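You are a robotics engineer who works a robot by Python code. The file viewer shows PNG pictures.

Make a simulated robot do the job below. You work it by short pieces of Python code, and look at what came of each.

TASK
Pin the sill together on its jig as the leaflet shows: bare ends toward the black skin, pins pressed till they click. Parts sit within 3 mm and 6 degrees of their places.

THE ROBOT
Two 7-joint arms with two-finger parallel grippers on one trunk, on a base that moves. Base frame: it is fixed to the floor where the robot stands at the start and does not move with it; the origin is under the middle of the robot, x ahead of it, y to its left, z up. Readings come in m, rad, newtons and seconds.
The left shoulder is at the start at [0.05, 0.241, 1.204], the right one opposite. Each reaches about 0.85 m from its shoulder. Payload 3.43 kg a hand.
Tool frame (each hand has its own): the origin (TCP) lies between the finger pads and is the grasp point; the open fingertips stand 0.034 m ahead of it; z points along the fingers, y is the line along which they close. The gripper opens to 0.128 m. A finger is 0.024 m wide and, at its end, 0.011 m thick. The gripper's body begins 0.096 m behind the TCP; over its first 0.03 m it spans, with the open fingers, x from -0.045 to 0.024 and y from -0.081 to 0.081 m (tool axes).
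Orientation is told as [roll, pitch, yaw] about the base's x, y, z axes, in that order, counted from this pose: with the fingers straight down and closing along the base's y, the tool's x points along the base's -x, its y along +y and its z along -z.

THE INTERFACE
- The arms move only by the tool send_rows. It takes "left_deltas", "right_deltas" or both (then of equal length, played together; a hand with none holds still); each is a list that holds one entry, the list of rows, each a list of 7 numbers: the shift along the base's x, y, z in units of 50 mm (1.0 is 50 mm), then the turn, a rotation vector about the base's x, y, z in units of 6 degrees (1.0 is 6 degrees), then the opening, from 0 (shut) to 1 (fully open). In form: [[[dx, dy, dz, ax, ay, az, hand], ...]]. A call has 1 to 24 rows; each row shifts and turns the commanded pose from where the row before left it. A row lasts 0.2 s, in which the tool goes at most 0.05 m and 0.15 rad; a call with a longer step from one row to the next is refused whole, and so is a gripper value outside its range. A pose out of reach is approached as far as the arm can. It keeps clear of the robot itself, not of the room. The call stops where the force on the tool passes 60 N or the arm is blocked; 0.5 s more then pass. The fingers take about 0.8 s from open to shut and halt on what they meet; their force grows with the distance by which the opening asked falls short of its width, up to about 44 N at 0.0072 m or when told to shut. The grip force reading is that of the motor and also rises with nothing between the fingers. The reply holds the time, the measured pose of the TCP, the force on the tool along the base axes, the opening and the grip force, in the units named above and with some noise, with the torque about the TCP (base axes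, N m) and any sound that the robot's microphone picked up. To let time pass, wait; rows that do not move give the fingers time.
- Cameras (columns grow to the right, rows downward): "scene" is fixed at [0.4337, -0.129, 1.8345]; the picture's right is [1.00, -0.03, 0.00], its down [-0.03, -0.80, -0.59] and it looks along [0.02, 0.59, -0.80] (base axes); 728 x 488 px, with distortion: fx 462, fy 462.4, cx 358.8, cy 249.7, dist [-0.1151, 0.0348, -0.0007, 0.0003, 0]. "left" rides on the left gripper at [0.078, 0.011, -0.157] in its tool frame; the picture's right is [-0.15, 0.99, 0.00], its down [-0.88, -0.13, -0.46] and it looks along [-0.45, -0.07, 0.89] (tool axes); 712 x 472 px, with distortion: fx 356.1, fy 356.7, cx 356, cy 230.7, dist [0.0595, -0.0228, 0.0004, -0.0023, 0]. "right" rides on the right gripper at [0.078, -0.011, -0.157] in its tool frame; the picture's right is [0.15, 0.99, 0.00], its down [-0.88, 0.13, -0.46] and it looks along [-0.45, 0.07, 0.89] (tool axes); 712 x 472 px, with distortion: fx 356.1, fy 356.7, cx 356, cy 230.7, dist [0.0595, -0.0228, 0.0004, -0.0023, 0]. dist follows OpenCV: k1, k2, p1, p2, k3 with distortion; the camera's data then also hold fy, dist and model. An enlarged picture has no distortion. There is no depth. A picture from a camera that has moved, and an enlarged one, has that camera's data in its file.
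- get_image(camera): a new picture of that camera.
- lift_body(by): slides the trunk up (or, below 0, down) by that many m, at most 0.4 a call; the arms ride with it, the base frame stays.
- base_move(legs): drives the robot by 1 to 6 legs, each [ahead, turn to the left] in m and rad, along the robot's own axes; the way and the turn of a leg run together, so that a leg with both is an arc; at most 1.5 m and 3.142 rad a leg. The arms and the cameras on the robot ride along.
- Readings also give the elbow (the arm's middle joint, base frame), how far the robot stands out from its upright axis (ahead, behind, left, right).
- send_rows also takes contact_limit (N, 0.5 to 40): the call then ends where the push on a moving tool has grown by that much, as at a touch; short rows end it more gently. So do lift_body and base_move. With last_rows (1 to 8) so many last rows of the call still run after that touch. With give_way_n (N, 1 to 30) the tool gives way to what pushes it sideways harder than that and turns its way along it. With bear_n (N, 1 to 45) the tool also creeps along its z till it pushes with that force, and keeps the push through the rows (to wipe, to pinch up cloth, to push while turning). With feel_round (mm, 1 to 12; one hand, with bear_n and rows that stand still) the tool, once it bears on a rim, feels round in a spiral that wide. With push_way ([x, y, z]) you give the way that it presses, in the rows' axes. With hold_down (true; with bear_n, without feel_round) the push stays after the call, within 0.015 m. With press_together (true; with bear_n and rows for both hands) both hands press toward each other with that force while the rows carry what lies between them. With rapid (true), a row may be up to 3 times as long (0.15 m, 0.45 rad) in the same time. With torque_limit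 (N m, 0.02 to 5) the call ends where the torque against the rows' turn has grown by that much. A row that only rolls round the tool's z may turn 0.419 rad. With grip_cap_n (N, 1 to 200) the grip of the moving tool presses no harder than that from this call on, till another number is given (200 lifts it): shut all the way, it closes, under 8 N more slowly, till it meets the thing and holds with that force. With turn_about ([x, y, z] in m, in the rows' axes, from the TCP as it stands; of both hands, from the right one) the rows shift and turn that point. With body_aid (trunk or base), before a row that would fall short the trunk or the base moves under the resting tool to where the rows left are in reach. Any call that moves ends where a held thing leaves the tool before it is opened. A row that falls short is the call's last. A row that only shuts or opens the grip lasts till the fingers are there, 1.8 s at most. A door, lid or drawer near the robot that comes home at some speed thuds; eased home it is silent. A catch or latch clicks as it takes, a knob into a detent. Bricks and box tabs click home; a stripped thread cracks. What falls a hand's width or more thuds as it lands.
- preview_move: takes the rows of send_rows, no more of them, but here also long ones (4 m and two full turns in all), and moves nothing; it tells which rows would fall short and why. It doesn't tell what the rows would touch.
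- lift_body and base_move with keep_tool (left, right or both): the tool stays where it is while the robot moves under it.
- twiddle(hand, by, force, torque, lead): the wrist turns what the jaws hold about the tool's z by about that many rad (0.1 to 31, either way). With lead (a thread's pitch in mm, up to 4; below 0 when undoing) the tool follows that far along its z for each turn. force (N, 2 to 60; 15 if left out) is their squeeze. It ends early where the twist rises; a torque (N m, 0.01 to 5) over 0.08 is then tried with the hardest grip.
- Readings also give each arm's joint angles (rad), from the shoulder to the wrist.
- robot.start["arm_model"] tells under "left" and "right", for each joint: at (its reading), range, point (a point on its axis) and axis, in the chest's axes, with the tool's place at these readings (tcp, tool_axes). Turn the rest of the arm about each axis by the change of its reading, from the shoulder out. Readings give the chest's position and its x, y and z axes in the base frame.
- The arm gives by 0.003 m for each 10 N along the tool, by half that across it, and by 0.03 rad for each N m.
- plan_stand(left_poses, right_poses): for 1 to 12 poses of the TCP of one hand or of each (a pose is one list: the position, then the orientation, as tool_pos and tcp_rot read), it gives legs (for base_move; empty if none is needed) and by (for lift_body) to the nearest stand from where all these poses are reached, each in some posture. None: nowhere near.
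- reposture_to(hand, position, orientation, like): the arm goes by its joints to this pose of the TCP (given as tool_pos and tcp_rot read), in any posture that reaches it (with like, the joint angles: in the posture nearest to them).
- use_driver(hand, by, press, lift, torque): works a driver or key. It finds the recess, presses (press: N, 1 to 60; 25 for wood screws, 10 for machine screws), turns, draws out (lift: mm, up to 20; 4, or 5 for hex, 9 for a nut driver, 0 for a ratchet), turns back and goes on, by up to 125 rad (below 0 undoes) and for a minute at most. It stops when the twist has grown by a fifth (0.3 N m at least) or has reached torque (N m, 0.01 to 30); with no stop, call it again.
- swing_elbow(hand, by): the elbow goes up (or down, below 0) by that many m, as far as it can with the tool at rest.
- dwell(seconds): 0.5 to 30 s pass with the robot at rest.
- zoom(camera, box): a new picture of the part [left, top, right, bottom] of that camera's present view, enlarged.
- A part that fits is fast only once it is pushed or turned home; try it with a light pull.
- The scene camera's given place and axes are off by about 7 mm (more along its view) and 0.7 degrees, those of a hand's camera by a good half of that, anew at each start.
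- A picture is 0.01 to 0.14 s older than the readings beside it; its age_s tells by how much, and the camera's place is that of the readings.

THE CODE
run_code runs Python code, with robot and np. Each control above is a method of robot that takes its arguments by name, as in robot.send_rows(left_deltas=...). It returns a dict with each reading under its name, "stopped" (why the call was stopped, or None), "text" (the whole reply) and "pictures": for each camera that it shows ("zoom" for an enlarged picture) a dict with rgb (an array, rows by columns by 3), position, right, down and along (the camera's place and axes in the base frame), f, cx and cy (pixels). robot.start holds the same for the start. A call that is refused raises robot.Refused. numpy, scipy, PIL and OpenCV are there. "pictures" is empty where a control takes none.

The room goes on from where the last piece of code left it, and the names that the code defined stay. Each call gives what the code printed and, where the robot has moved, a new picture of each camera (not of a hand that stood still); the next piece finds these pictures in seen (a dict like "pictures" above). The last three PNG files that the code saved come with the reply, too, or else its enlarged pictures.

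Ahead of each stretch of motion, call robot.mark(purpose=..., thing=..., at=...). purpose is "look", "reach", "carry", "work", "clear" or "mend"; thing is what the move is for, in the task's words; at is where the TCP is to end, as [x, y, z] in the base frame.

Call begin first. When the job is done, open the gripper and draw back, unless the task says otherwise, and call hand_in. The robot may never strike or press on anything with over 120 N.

Request:
begin()

```text
The code runs in /workdir/runs/start0.
t: 0.0
left_tool_pos: [0.2586, 0.3992, 1.1602]
left_tcp_rot: [0.0, -0.002, 0.002]
left_ft_force: [-0.2, 0.7, -0.7]
left_wrist_torque: [0.0, -0.01, 0.0]
left_opening: 0.1279
left_grasp_force: 0.0
left_joint angles: [0.6, 2.005, -0.103, 2.155, 2.176, -1.784, 0.497]
left_elbow: [-0.0042, 0.5232, 1.3228]
right_tool_pos: [0.3713, 0.0148, 1.1991]
right_tcp_rot: [0.003, 0.002, 0.0]
right_ft_force: [0.0, -0.4, 0.9]
right_wrist_torque: [0.02, -0.02, -0.02]
right_opening: 0.1279
right_grasp_force: 0.1
right_joint angles: [2.065, 0.157, -1.41, 1.508, -1.084, 1.815, -1.688]
right_elbow: [0.319, -0.2686, 1.3525]
trunk travel left (down, up): [-0.375, 0.026]
robot x, y, heading: [-0.0023, -0.0009, -0.0]
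stands out: [0.417, 0.28, 0.596, 0.329]
chest position: [-0.0, 0.0006, 1.203]
chest axes: [[1.0, 0.0, 0.0], [0.0, 1.0, 0.0], [0.0, 0.0, 1.0]]
at 0 s; pictures: scene, right, left
```

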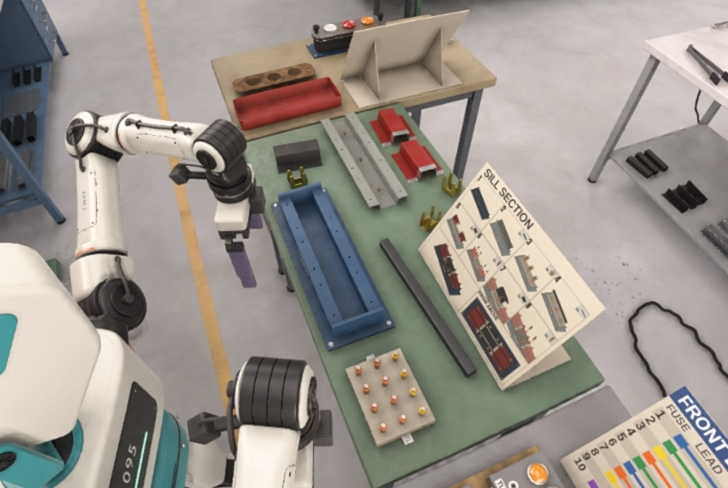

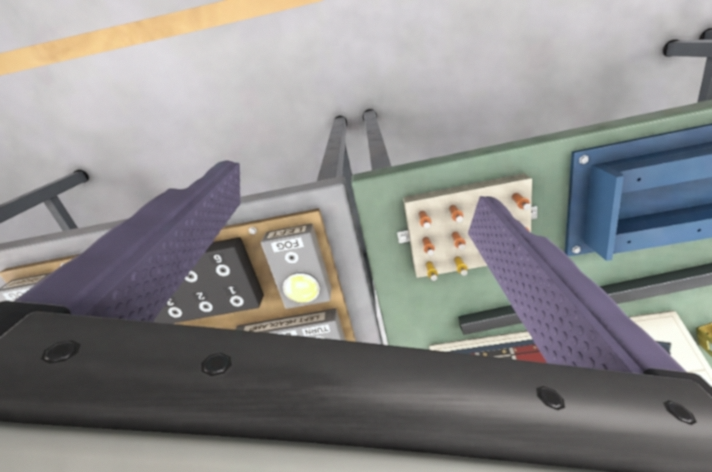

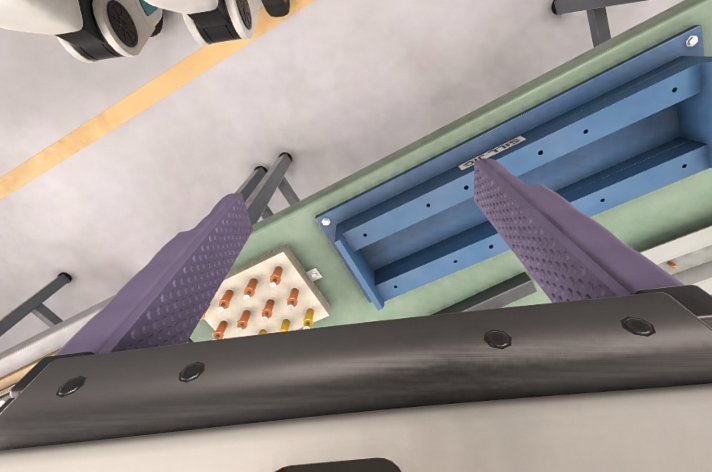

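```python
from PIL import Image
import cv2
print(robot.start.keys())
print({k:v for k,v in robot.start['pictures']['scene'].items() if k!='rgb'})
def Z(cam,box,name=None):
    r=robot.zoom(camera=cam,box=box)
    p=r['pictures']['zoom']
    if name: Image.fromarray(p['rgb']).save(name)
    return p
p=Z('scene',[410,150,620,400],'a.png'); print(p['rgb'].shape, {k:v for k,v in p.items() if k!='rgb'})
Z('scene',[260,95,480,245],'b.png')
Z('scene',[260,230,490,460],'c.png')
```

```text
dict_keys(['stopped', 'text', 't', 'left_tool_pos', 'left_tcp_rot', 'left_ft_force', 'left_wrist_torque', 'left_opening', 'left_grasp_force', 'left_joint angles', 'left_elbow', 'right_tool_pos', 'right_tcp_rot', 'right_ft_force', 'right_wrist_torque', 'right_opening', 'right_grasp_force', 'right_joint angles', 'right_elbow', 'trunk travel left (down, up)', 'robot x, y, heading', 'stands out', 'chest position', 'chest axes', 'pictures', 'arm_model'])
{'position': array([ 0.4337, -0.129 ,  1.8345]), 'right': array([ 0.9994, -0.034 ,  0.    ]), 'down': array([-0.0273, -0.8041, -0.5939]), 'along': array([ 0.0202,  0.5935, -0.8045]), 'f': 462.0, 'cx': 358.8, 'cy': 249.7, 'fy': 462.4, 'dist': array([-0.1151,  0.0348, -0.0007,  0.0003,  0.    ]), 'model': 'radial', 'age_s': 0.102}
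(485, 728, 3) {'position': array([ 0.4337, -0.129 ,  1.8345]), 'right': array([ 0.9994, -0.034 ,  0.    ]), 'down': array([-0.0273, -0.8041, -0.5939]), 'along': array([ 0.0202,  0.5935, -0.8045]), 'f': 858.3, 'cx': 62.0, 'cy': 192.4, 'age_s': 0.102}
at 0 s; pictures: a.png, b.png, c.png
```

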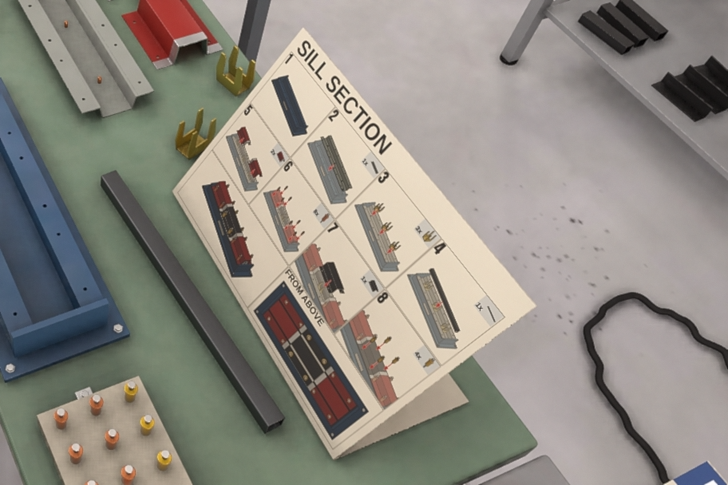

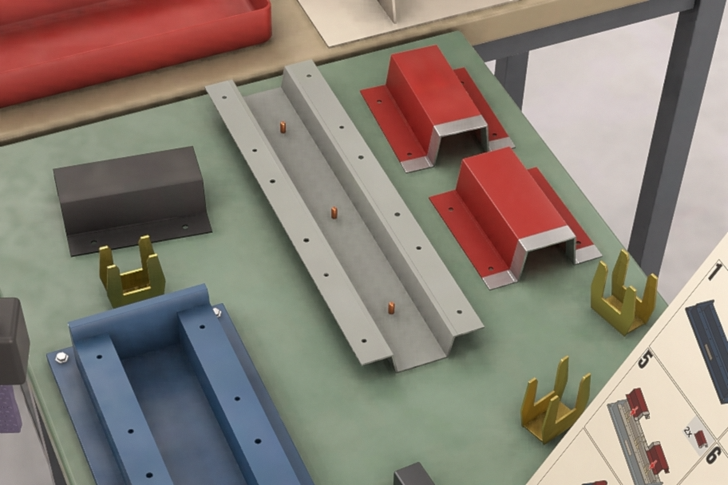

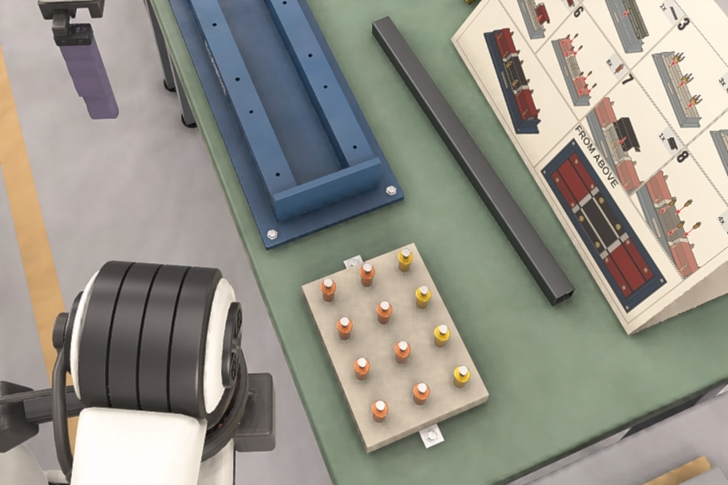

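```python
def ray(p,u,v):
    if p.get('dist') is not None:
        K=np.array([[p['f'],0,p['cx']],[0,p.get('fy',p['f']),p['cy']],[0,0,1]])
        x,y=cv2.undistortPointsIter(np.array([[[u,v]]],float),K,np.array(p['dist'],float),None,None,(3,50,1e-9))[0,0]
    else:
        x=(u-p['cx'])/p['f']; y=(v-p['cy'])/p.get('fy',p['f'])
    d=np.array(p['right'])*x+np.array(p['down'])*y+np.array(p['along'])
    return np.array(p['position']),d/np.linalg.norm(d)
def proj(p,X):
    X=np.atleast_2d(np.array(X,float))-p['position']
    R=np.array([p['right'],p['down'],p['along']])
    c=X@R.T
    x=c[:,0]/c[:,2];y=c[:,1]/c[:,2]
    if p.get('dist') is not None:
        k1,k2,p1,p2,k3=p['dist'];r2=x*x+y*y
        s=1+k1*r2+k2*r2*r2+k3*r2**3
        x,y=x*s+2*p1*x*y+p2*(r2+2*x*x), y*s+p1*(r2+2*y*y)+2*p2*x*y
    return np.stack([x*p['f']+p['cx'],y*p.get('fy',p['f'])+p['cy']],1)
def onz(p,u,v,z):
    o,d=ray(p,u,v); return o+d*(z-o[2])/d[2]
def tri(obs):
    A=np.zeros((3,3));b=np.zeros(3)
    for p,u,v in obs:
        o,d=ray(p,u,v);M=np.eye(3)-np.outer(d,d);A+=M;b+=M@o
    X=np.linalg.solve(A,b)
    return X,[np.round(proj(p,X)[0]-[u,v],1) for p,u,v in obs]
S0=robot.start['pictures']['scene'];L0=robot.start['pictures']['left'];R0=robot.start['pictures']['right']
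pa=p
# leaflet corners in pa
quad=np.array([[304,28],[536,306],[335,459],[173,192]],float)
tiles=[]
for x0 in range(405,610,70):
    for y0 in range(150,400,50):
        tiles.append(Z('scene',[x0,y0,x0+110,y0+74]))
def mosaic(tiles,pref,H,W_,H_):
    uu,vv=np.meshgrid(np.arange(W_),np.arange(H_))
    q=np.stack([uu,vv,np.ones_like(uu)],-1).reshape(-1,3)@H.T
    q=q[:,:2]/q[:,2:]
    x=(q[:,0]-pref['cx'])/pref['f'];y=(q[:,1]-pref['cy'])/pref['f']
    acc=np.zeros((H_,W_,3));ws=np.zeros((H_,W_,1))
    for t in tiles:
        mu=(x*t['f']+t['cx']).reshape(H_,W_).astype(np.float32);mv=(y*t['f']+t['cy']).reshape(H_,W_).astype(np.float32)
        im=cv2.remap(t['rgb'],mu,mv,cv2.INTER_CUBIC)
        h,w=t['rgb'].shape[:2]
        m=((mu>2)&(mu<w-3)&(mv>2)&(mv<h-3))[...,None]
        acc+=im*m;ws+=m
    return (acc/np.maximum(ws,1)).astype(np.uint8)
W_,H_=1600,1200
H=cv2.getPerspectiveTransform(np.float32([[0,0],[W_,0],[W_,H_],[0,H_]]),np.float32(quad))
im=mosaic(tiles,pa,H,W_,H_)
Image.fromarray(im).save('leaf.png')
Image.fromarray(im[100:820,0:820]).resize((1230,1080),Image.LANCZOS).save('leaf1.png')
Image.fromarray(im[100:820,780:1600]).resize((1230,1080),Image.LANCZOS).save('leaf2.png')
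print(tiles[0]['f'])
```

```text
2963.1
at 0 s; pictures: leaf.png, leaf1.png, leaf2.png
```

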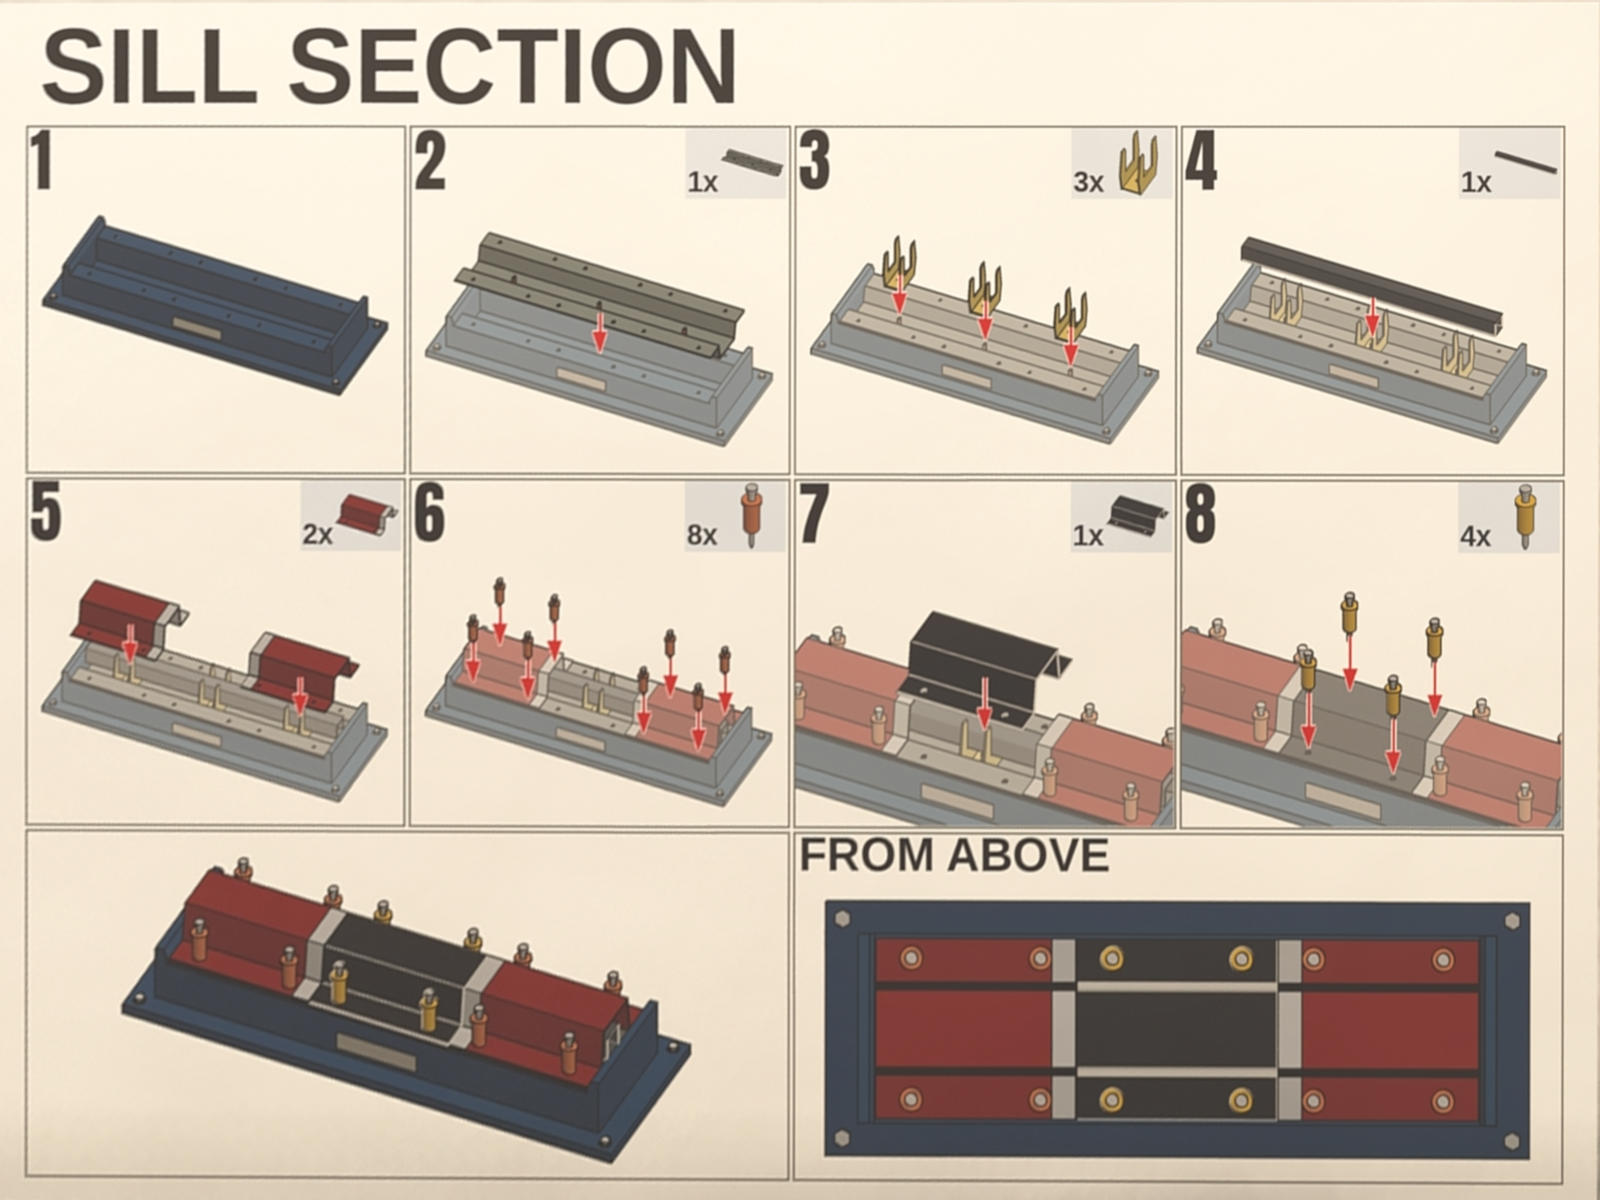

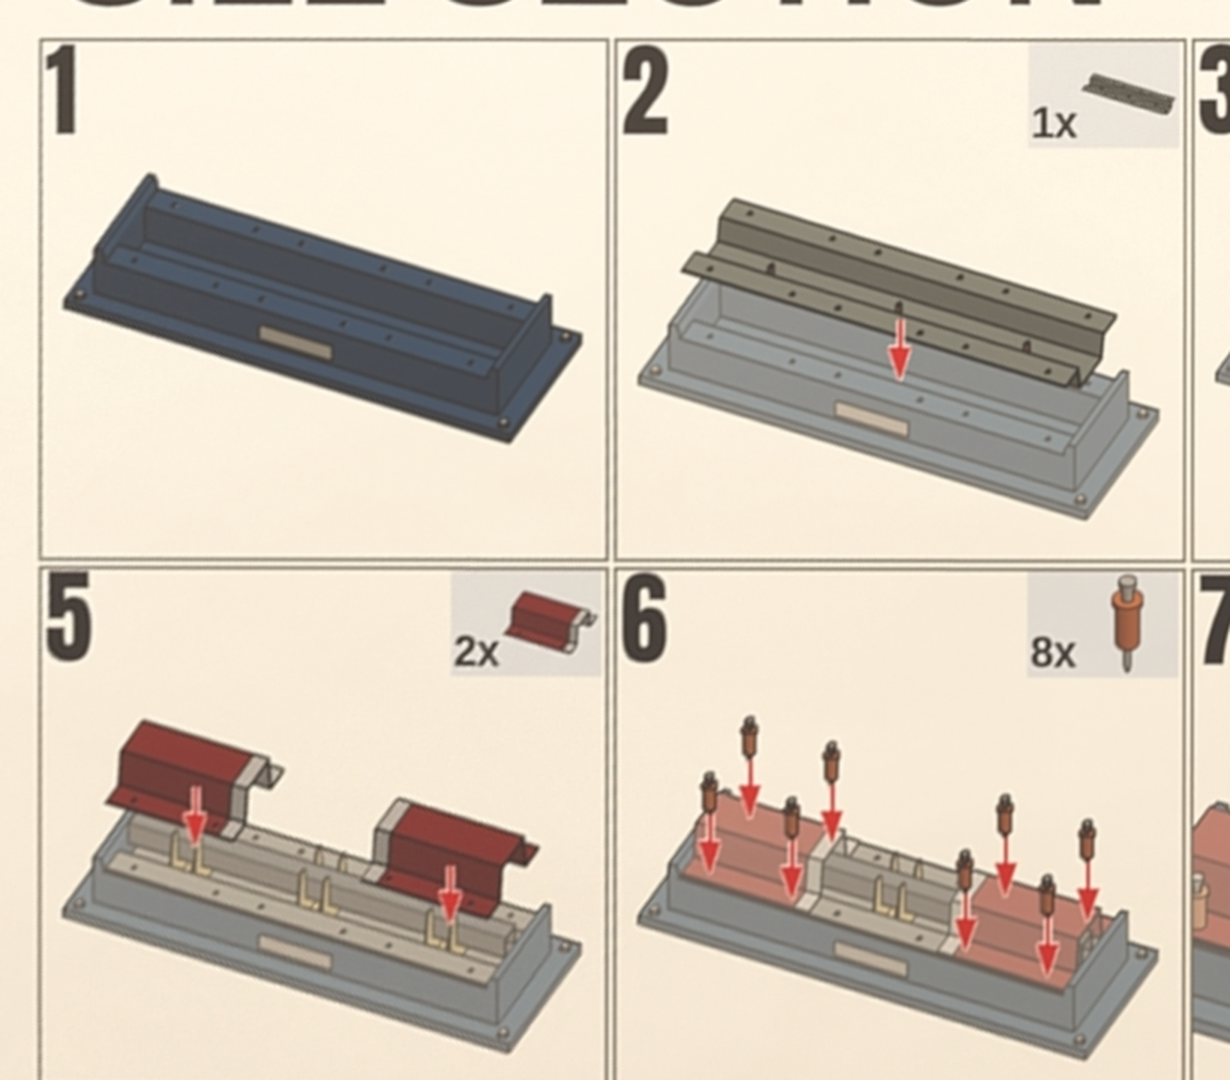

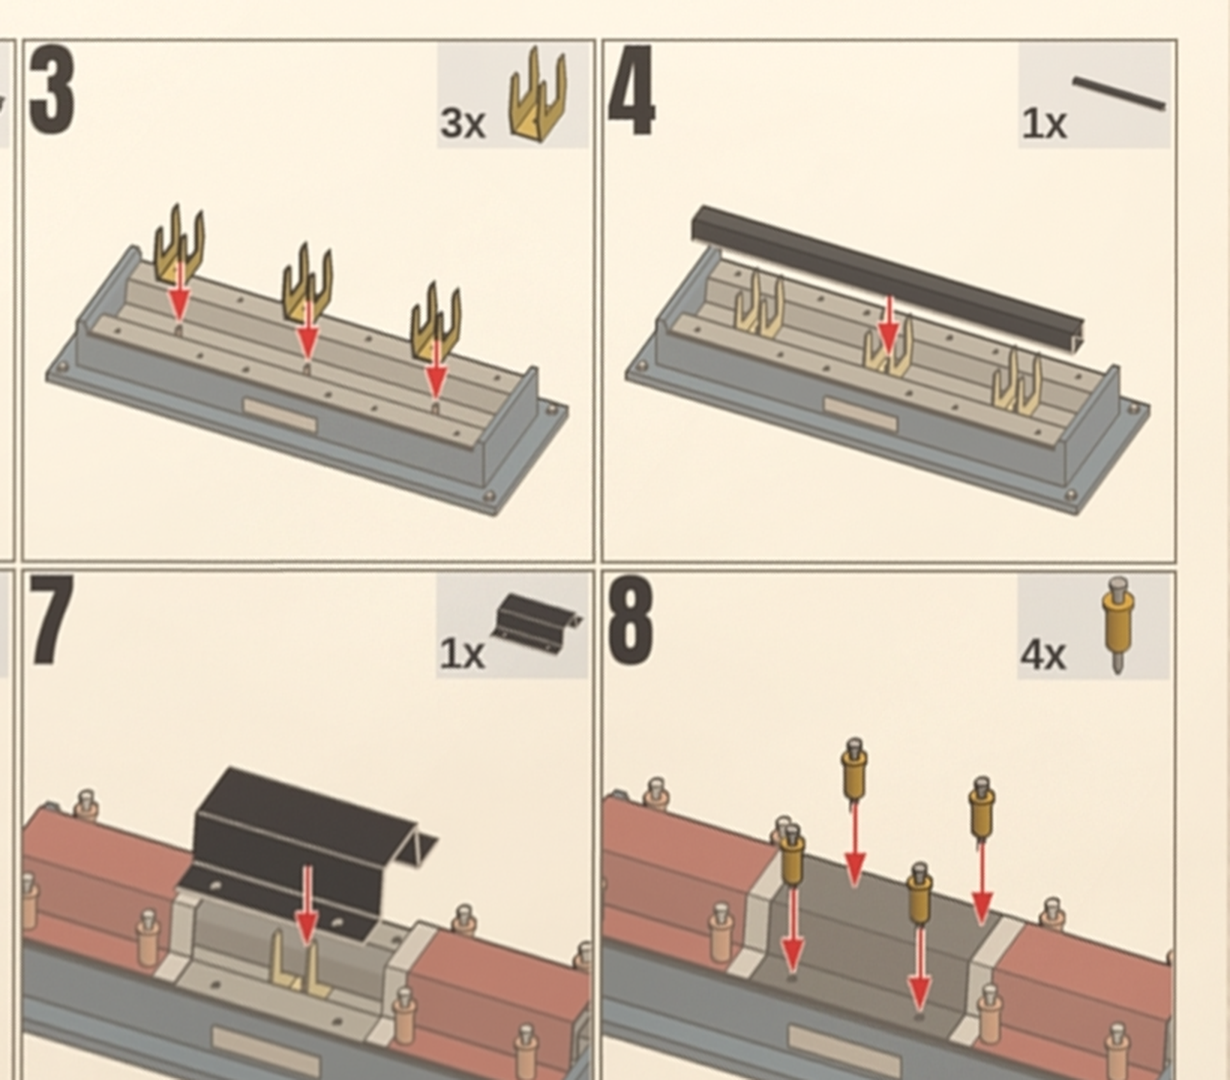

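```python
sA=Z('scene',[255,130,365,204],'a.png')
sB=Z('scene',[390,165,480,240],'b.png')
sC=Z('scene',[350,100,460,184],'c.png')
```

```text
at 0 s; pictures: a.png, b.png, c.png
```

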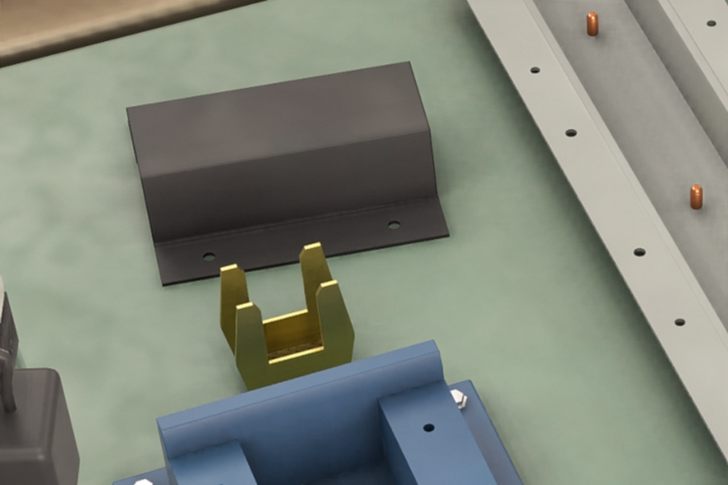

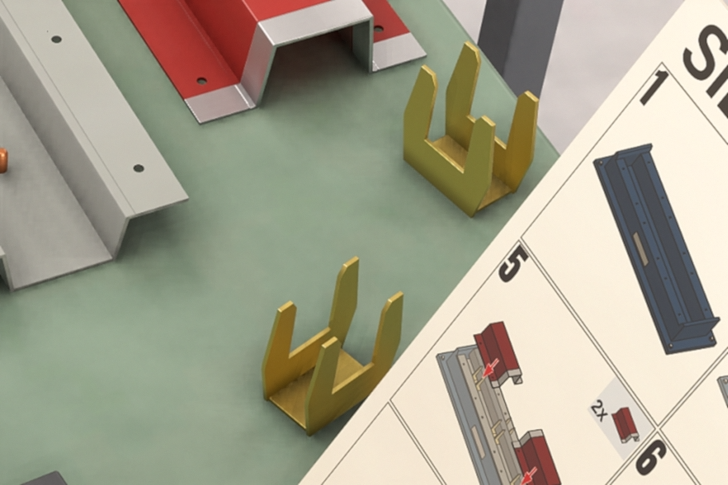

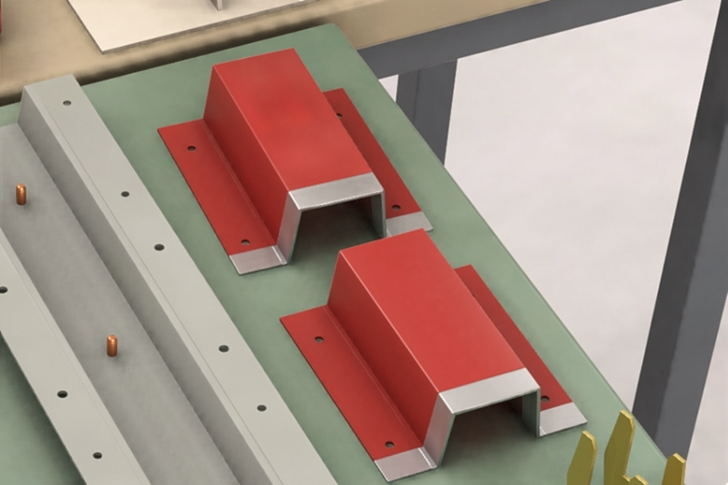

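```python
sD=Z('scene',[255,175,385,262],'a.png')
sE=Z('scene',[290,265,420,352],'b.png')
sF=Z('scene',[325,345,475,445],'c.png')
```

```text
at 0 s; pictures: a.png, b.png, c.png
```

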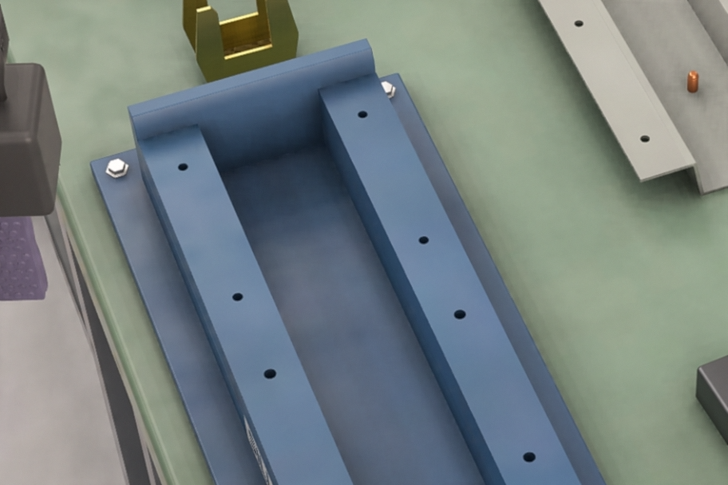

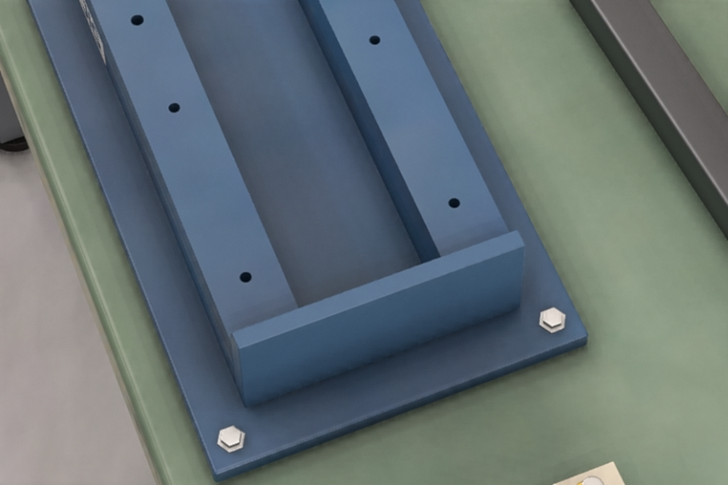

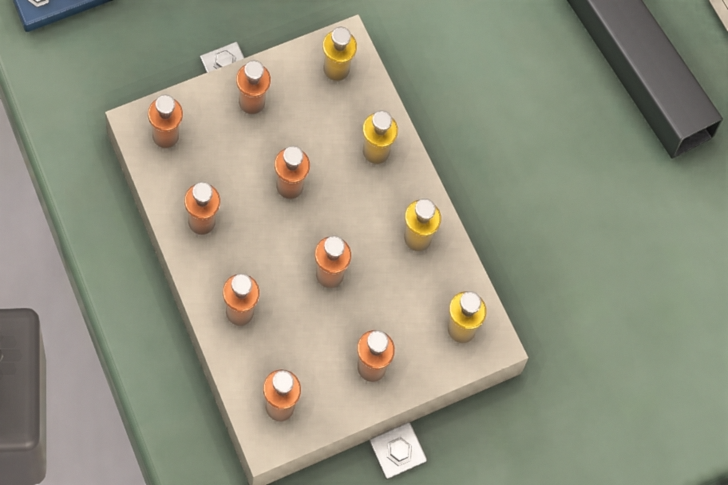

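```python
lA=Z('left',[300,170,510,320],'a.png')
lB=Z('left',[500,20,712,220],'b.png')
lC=Z('left',[190,235,345,345],'c.png')
```

```text
at 0 s; pictures: a.png, b.png, c.png
```

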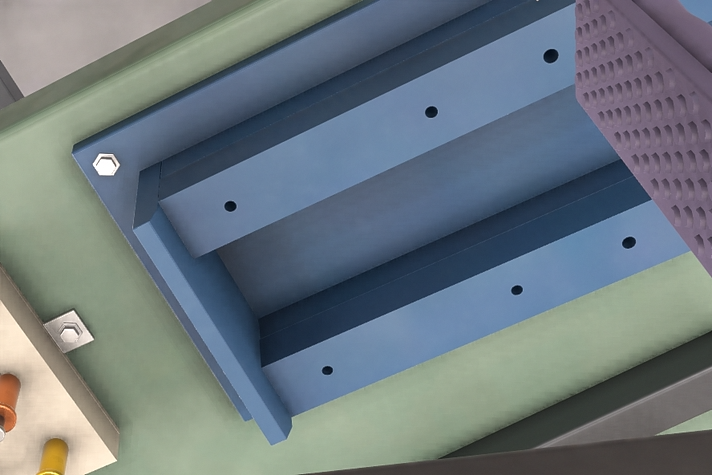

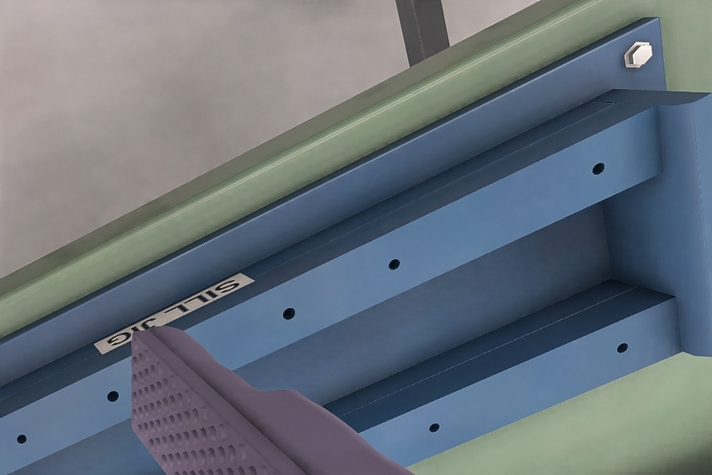

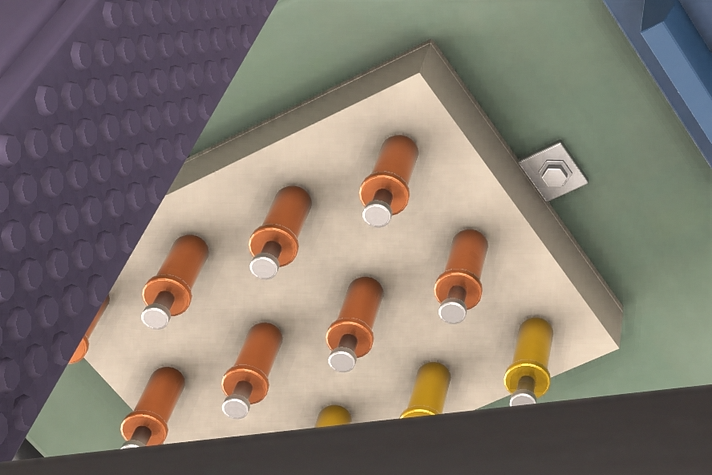

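```python
rA=Z('right',[390,170,550,290],'a.png')
rB=Z('right',[540,120,712,270],'b.png')
rC=Z('right',[440,250,712,370],'c.png')
```

```text
at 0 s; pictures: a.png, b.png, c.png
```

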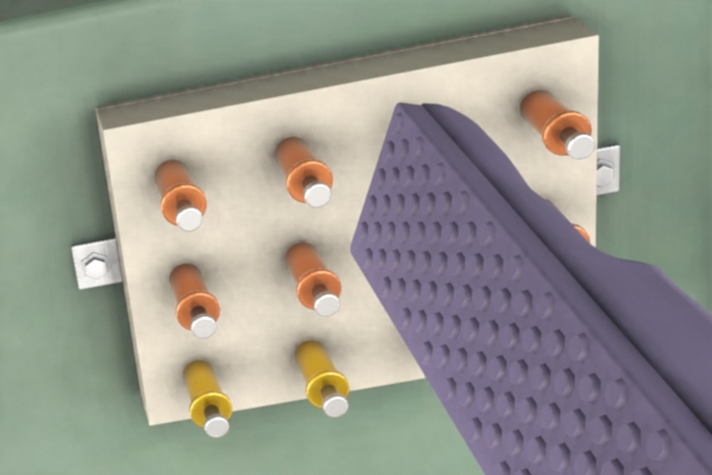

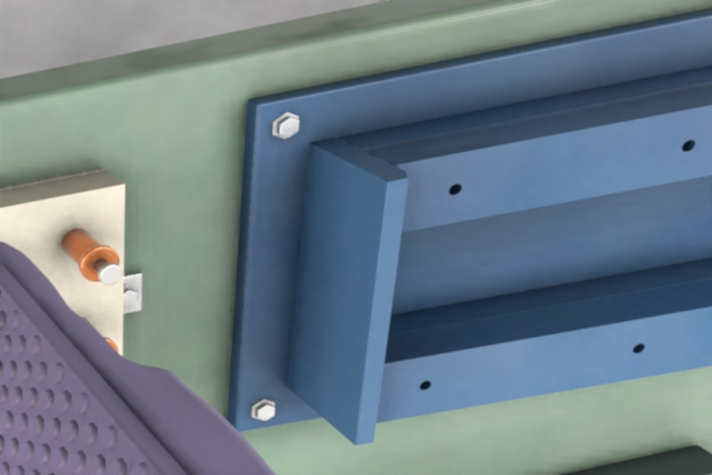

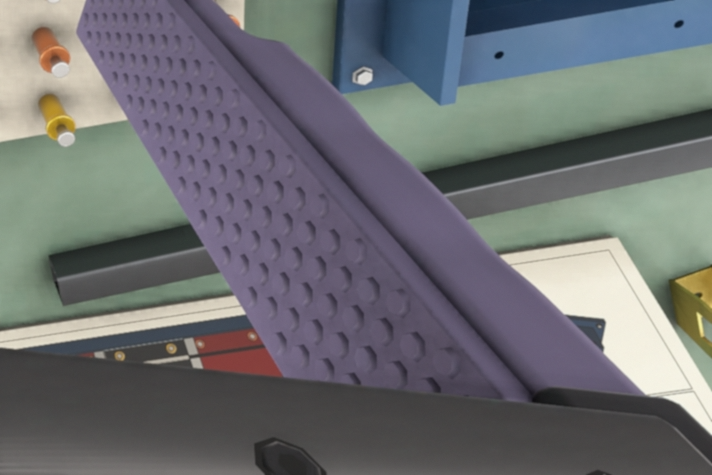

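```python
from scipy.spatial.transform import Rotation as Rot
from scipy.optimize import least_squares
np.set_printoptions(precision=4,suppress=True,linewidth=160)
for p in (sA,sB,sC,sD,sE,sF,S0,pa): p['cam']='scene'
for p in (lA,lB,lC,L0): p['cam']='left'
for p in (rA,rB,rC,R0): p['cam']='right'
def blob(p,u,v,r=10,dark=True):
    g=p['rgb'].astype(float).mean(2) if dark else p['rgb'].astype(float).min(2)
    for _ in range(2):
        x0,y0=int(round(u))-r,int(round(v))-r
        x0=max(x0,0);y0=max(y0,0)
        w=g[y0:y0+2*r+1,x0:x0+2*r+1]
        bd=np.median(np.r_[w[0],w[-1],w[:,0],w[:,-1]])
        d=(bd-w) if dark else (w-bd)
        m=np.clip((d/np.percentile(d,97)-0.35)/0.3,0,1)
        n,lab=cv2.connectedComponents((m>0).astype(np.uint8))
        yy,xx=np.mgrid[:w.shape[0],:w.shape[1]]
        best=max(range(1,n),key=lambda k:(m*(lab==k)*np.exp(-((xx+x0-u)**2+(yy+y0-v)**2)/(r*r/2))).sum())
        m=m*(lab==best)
        u=(m*xx).sum()/m.sum()+x0;v=(m*yy).sum()/m.sum()+y0
    return u,v
OBS=[]
def add(p,d,ref=None,r=10):
    for k,(u,v) in d.items():
        if ref is not None:
            u2,v2=blob(p,u,v,r,ref=='dark')
            if np.hypot(u2-u,v2-v)>3: print('far',k,u,v,u2,v2)
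            else: u,v=u2,v2
        OBS.append((k,p,u,v))
add(sE,dict(n0=(245,277),n1=(174,107),n2=(137,20),f0=(454,203),f1=(374,40)),'dark')
add(sD,dict(n5=(183,167),n4=(237,297),n3=(270,373),f5=(362,114),f4=(423,240),f3=(459,314),f2=(529,457)),'dark')
add(lA,dict(n0=(230,206),n1=(431,112),n2=(550,56),f0=(327,370),f1=(517,290),f2=(628,242)),'dark',12)
add(lB,dict(n5=(598,168),n4=(394,264),n3=(289,314),f5=(622,348),f4=(434,428)),'dark')
add(rB,dict(n0=(455,189),n1=(688,146),f0=(425,385),f1=(639,348)),'dark')
add(sF,dict(p00=(283,382),p01=(242,284),p02=(202,192),p03=(164,104),p10=(377,341),p11=(334,246),p12=(293,156),p13=(254,70),p20=(470,302),p21=(425,209),p22=(382,120),p23=(341,37)))
add(lC,dict(p03=(376,215),p02=(264,267),p01=(155,317),p13=(452,313),p12=(342,360),p11=(235,407)))
add(rA,dict(p00=(189,218),p01=(317,194),p03=(580,146),p10=(203,326),p11=(327,304),p20=(216,426),p21=(335,406)))
CAL={c:np.zeros(6) for c in('scene','left','right')}
def cor(p,cal=None):
    c=(cal or CAL)[p['cam']]
    R=np.array([p['right'],p['down'],p['along']]).T
    U,_,Vt=np.linalg.svd(R);R=U@Vt
    q=dict(p);q['position']=np.array(p['position'])+R@c[:3]
    R2=R@Rot.from_rotvec(c[3:]).as_matrix()
    q['right'],q['down'],q['along']=R2.T
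    return q
names=sorted({o[0] for o in OBS})
for k in names:
    ob=[(cor(p),u,v) for kk,p,u,v in OBS if kk==k]
    if len(ob)>1: print(k,*tri(ob))
print(robot.start['arm_model']['left'])
```

```text
f0 [0.484  0.419  0.9011] [array([  6.3, -21.1]), array([-12.1,  -5.5]), array([-8.5, -4.5])]
f1 [0.4527 0.5025 0.9022] [array([  5. , -21.5]), array([-15.1,  -6.2]), array([-8.6, -3.6])]
f2 [0.4366 0.5501 0.8975] [array([  7.5, -17. ]), array([-18. , -10.6])]
f4 [0.3874 0.6777 0.9026] [array([  4.1, -18.9]), array([-19.9,  -6.5])]
f5 [0.3558 0.7561 0.9084] [array([  1.1, -19.4]), array([-25.1,  -3.7])]
n0 [0.3962 0.3876 0.8992] [array([  7.1, -20.9]), array([-11.7,  -6.1]), array([-10.9,  -3.7])]
n1 [0.365  0.4715 0.9002] [array([  5.8, -21.6]), array([-14.8,  -6.7]), array([-11.7,  -2.7])]
n2 [0.3491 0.5201 0.8922] [array([  9.9, -15.1]), array([-16.9, -11.8])]
n3 [0.3178 0.6042 0.8944] [array([  8.3, -17. ]), array([-16.7,  -8.5])]
n4 [0.3003 0.6498 0.8967] [array([  6.9, -18.1]), array([-19.6,  -7.5])]
n5 [0.2693 0.7276 0.9046] [array([  3.4, -19.6]), array([-26.5,  -3.8])]
p00 [0.4894 0.1226 0.9272] [array([ -1.1, -12.1]), array([-13.8,  -2.8])]
p01 [0.4797 0.1704 0.9098] [array([  8.5, -15.7]), array([-10.,  -5.]), array([-9.2, -7.6])]
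p02 [0.4647 0.2101 0.9061] [array([ 9.6, -9.2]), array([-13.1, -12. ])]
p03 [0.4488 0.2532 0.911 ] [array([  8.2, -16.8]), array([-12.6,  -6.6]), array([-10.6,  -7.1])]
p10 [0.5292 0.1372 0.9285] [array([ -1.6, -11.4]), array([-12.8,  -2.5])]
p11 [0.5207 0.1856 0.9109] [array([  8.5, -16.5]), array([-10.5,  -4.3]), array([-8.8, -8.6])]
p12 [0.5061 0.2253 0.9066] [array([  9.1, -10. ]), array([-13. , -11.8])]
p13 [0.4911 0.2667 0.9072] [array([  9.2, -10.6]), array([-14.2, -12.8])]
p20 [0.5696 0.1518 0.9287] [array([ -2. , -11.3]), array([-12.6,  -2.4])]
p21 [0.5542 0.1913 0.9303] [array([ -2.9, -10.8]), array([-13.2,  -1.4])]
{'at': [0.5997, 2.00503, -0.10263, 2.15531, 2.1766, -1.78373, 0.49655], 'range': [[-1.15192, 2.96706], [-0.40143, 2.56563], [-2.56563, 2.56563], [0.03491, 2.51327], [-2.86234, 2.86234], [-2.00713, 2.00713], [-3.00197, 3.00197]], 'point': [[0.05, 0.1768, 0.0], [0.05, 0.2412, 0.0], [0.0279, 0.3255, 0.0323], [-0.0061, 0.5232, 0.1174], [0.0821, 0.4942, 0.1489], [0.2574, 0.3994, 0.1923], [0.2575, 0.3995, 0.1373]], 'axis': [[0.0, -1.0, 0.0], [0.8256, 0.0, 0.5643], [0.2375, -0.9072, -0.3474], [0.4247, 0.4186, -0.8028], [-0.8596, 0.4647, -0.2125], [-0.4754, -0.8798, -0.0008], [-0.0014, -0.0002, 1.0]], 'slides': [False, False, False, False, False, False, False], 'tcp': [0.2578, 0.3995, -0.0437], 'tool_axes': [[-1.0, -0.0012, -0.0014], [-0.0012, 1.0, 0.0002], [0.0014, 0.0002, -1.0]]}
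at 0 s; pictures: none, as the robot has not moved
```

```python
def jigpt(J,k):
    # J: cx,cy,z,yaw,halfwidth,a0,a1,a2
    s=-1 if k[0]=='n' else 1
    i=int(k[1]); a=[-J[5],-J[6],-J[7],J[7],J[6],J[5]][i]
    c,sn=np.cos(J[3]),np.sin(J[3])
    return np.array([J[0]+c*s*J[4]-sn*a,J[1]+sn*s*J[4]+c*a,J[2]])
def pinpt(P,k):
    r=int(k[1])-1;cc=int(k[2])-1.5
    c,sn=np.cos(P[3]),np.sin(P[3])
    return np.array([P[0]+c*r*P[4]-sn*cc*P[5],P[1]+sn*r*P[4]+c*cc*P[5],P[2]])
J=np.array([0.378,0.575,0.9,0.35,0.046,0.18,0.09,0.045]);P=np.array([0.51,0.2,0.91,0.35,0.044,0.044])
FREE={}
def pt(k,J,P,F):
    if k[0] in'nf' and len(k)==2: return jigpt(J,k)
    if k[0]=='p' and len(k)==3: return pinpt(P,k)
    return F[k]
def bundle(verbose=True):
    global J,P,CAL,FREE
    fk=sorted(FREE)
    x0=np.r_[J,P,CAL['scene'],CAL['left'],CAL['right'],np.array([FREE[k] for k in fk]).ravel()]
    def un(x): return x[:8],x[8:14],dict(scene=x[14:20],left=x[20:26],right=x[26:32]),{k:x[32+3*i:35+3*i] for i,k in enumerate(fk)}
    def res(x):
        J,P,cal,F=un(x);out=[];cache={}
        for k,p,u,v in OBS:
            if id(p) not in cache: cache[id(p)]=cor(p,cal)
            q=cache[id(p)]
            out+=list((proj(q,pt(k,J,P,F))[0]-[u,v])/q['f']/0.0005)
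        out+=list(cal['scene']/[.005,.005,.008,.009,.009,.009])
        for c in('left','right'): out+=list(cal[c]/[.003,.003,.004,.005,.005,.005])
        return np.array(out)
    r=least_squares(res,x0,x_scale=0.001)
    J,P,CAL,FREE=un(r.x)
    sd=np.sqrt(np.diag(np.linalg.inv(r.jac.T@r.jac)))
    if verbose:
        print('J',J,sd[:8]);print('P',P,sd[8:14]);print(CAL);print('rms',np.sqrt(np.mean(r.fun**2)),np.abs(r.fun).max())
    return r
r=bundle()
```

```text
J [0.3771 0.5775 0.9049 0.3489 0.0469 0.1842 0.0946 0.0448] [0.0028 0.0038 0.0046 0.0032 0.0004 0.0015 0.0008 0.0004]
P [0.5116 0.2078 0.9173 0.3479 0.0439 0.0437] [0.0031 0.0022 0.0045 0.0034 0.0004 0.0004]
{'scene': array([ 0.0018, -0.0038, -0.0029,  0.0081,  0.0012,  0.002 ]), 'left': array([-0.0015,  0.0001, -0.0015,  0.0005, -0.0055, -0.0055]), 'right': array([ 0.0006, -0.001 ,  0.003 ,  0.0015,  0.0023,  0.0048])}
rms 0.36438010624807693 1.2938294714831267
at 0 s; pictures: none, as the robot has not moved
```

```python
def T(X):
    X=np.array(X,float);c,s=np.cos(J[3]),np.sin(J[3]);d=X[...,:2]-J[:2]
    return np.stack([d[...,0]*c+d[...,1]*s,-d[...,0]*s+d[...,1]*c,X[...,2]],-1)
def Wd(u,v,z):
    c,s=np.cos(J[3]),np.sin(J[3]);return np.array([J[0]+c*u-s*v,J[1]+s*u+c*v,z])
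def t3(name,*obs):
    X,e=tri([(cor(p),u,v) for p,u,v in obs]);print(name,T(X),e);return X
def tz(name,p,z,*uv):
    X=np.array([onz(cor(p),u,v,z) for u,v in uv]);print(name,T(X).round(4).tolist());return X
t3('bolt n0',(sE,231,437),(lA,105,165),(rB,287,126))
t3('bolt f0',(sE,553,318),(rB,264,411))
t3('bolt n5',(sD,117,166),(lB,640,55))
t3('plate corner',(sE,217,472),(lA,73,152),(rB,253,101))
t3('plate corner bottom',(sE,219,480),(lA,75,144))
t3('endwall top outer n',(sE,238,346),(lA,133,229),(rB,387,182))
t3('endwall top inner n',(sE,232,334),(lA,150,222),(rB,407,178))
t3('endwall top outer f',(sE,524,244),(lA,272,445),(rB,357,444))
t3('block top corner',(sF,106,113),(lC,419,73),(rA,599,36))
t3('block bottom corner',(lC,431,42),(rA,573,17))
t3('tab',(sF,224,59),(lC,554,175))
t3('tab',(sF,399,450),(rA,95,266))
t3('pin base',(sF,282,408),(rA,172,175))
t3('tube top corner',(sF,682,141),(rC,64,305))
t3('tube',(sF,722,120),(rC,64,305))
t3('tube',(sF,682,141),(rC,57,279))
tz('rail',sD,J[2],(200,127),(140,142),(320,92),(380,80))
```

```text
bolt n0 [-0.0727 -0.2321  0.8673] [array([-0.8,  0.4]), array([0.6, 0.5]), array([-0.3,  0.1])]
bolt f0 [ 0.0739 -0.2312  0.8657] [array([-0., -0.]), array([-0.,  0.])]
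bolt n5 [-0.0721  0.2326  0.8665] [array([ 0. , -0.1]), array([-0.1, -0. ])]
plate corner [-0.0833 -0.2429  0.8613] [array([-1.4,  3.3]), array([ 0.6, -1. ]), array([2. , 2.8])]
plate corner bottom [-0.0828 -0.2426  0.8544] [array([-1.5,  1.3]), array([1.3, 1.3])]
endwall top outer n [-0.0623 -0.2204  0.9187] [array([0.4, 1.3]), array([0.3, 0.2]), array([ 1.4, -0.2])]
endwall top inner n [-0.0622 -0.2131  0.9181] [array([ 0.6, -1.2]), array([-0.8, -0.7]), array([-0.5,  0. ])]
endwall top outer f [ 0.0624 -0.2202  0.9189] [array([-0.6, -0.1]), array([ 0. , -0.4]), array([-0.4,  0.8])]
block top corner [-0.0652 -0.3059  0.8788] [array([-0.5, -1.1]), array([0.1, 0.4]), array([-1.8, -0.2])]
block bottom corner [-0.0653 -0.3056  0.8581] [array([0. , 0.1]), array([-0. , -0.1])]
tab [-0.0001 -0.2955  0.8609] [array([-0.4,  0.4]), array([0.5, 0.5])]
tab [ 0.0004 -0.4907  0.859 ] [array([0. , 0.6]), array([0.6, 0.2])]
pin base [-0.0423 -0.4589  0.8779] [array([-0.1, -1.5]), array([-1.6, -0.4])]
tube top corner [ 0.167  -0.4262  0.9116] [array([-2. , -6.3]), array([-4.9, -0.7])]
tube [ 0.2021 -0.4173  0.8774] [array([-0.4, -1.4]), array([-1. , -0.2])]
tube [ 0.1794 -0.4196  0.8774] [array([-0.1, -0.4]), array([-0.3, -0. ])]
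rail [[-0.031, 0.2063, 0.9049], [-0.0616, 0.2077, 0.9049], [0.0321, 0.2067, 0.9049], [0.0629, 0.2032, 0.9049]]
at 0 s; pictures: none, as the robot has not moved
```

```python
sG=Z('scene',[305,105,395,165],'a.png')
sH=Z('scene',[335,155,425,215],'b.png')
sI=Z('scene',[360,225,450,285],'c.png')
for p in(sG,sH,sI):p['cam']='scene'
```

```text
at 0 s; pictures: a.png, b.png, c.png
```

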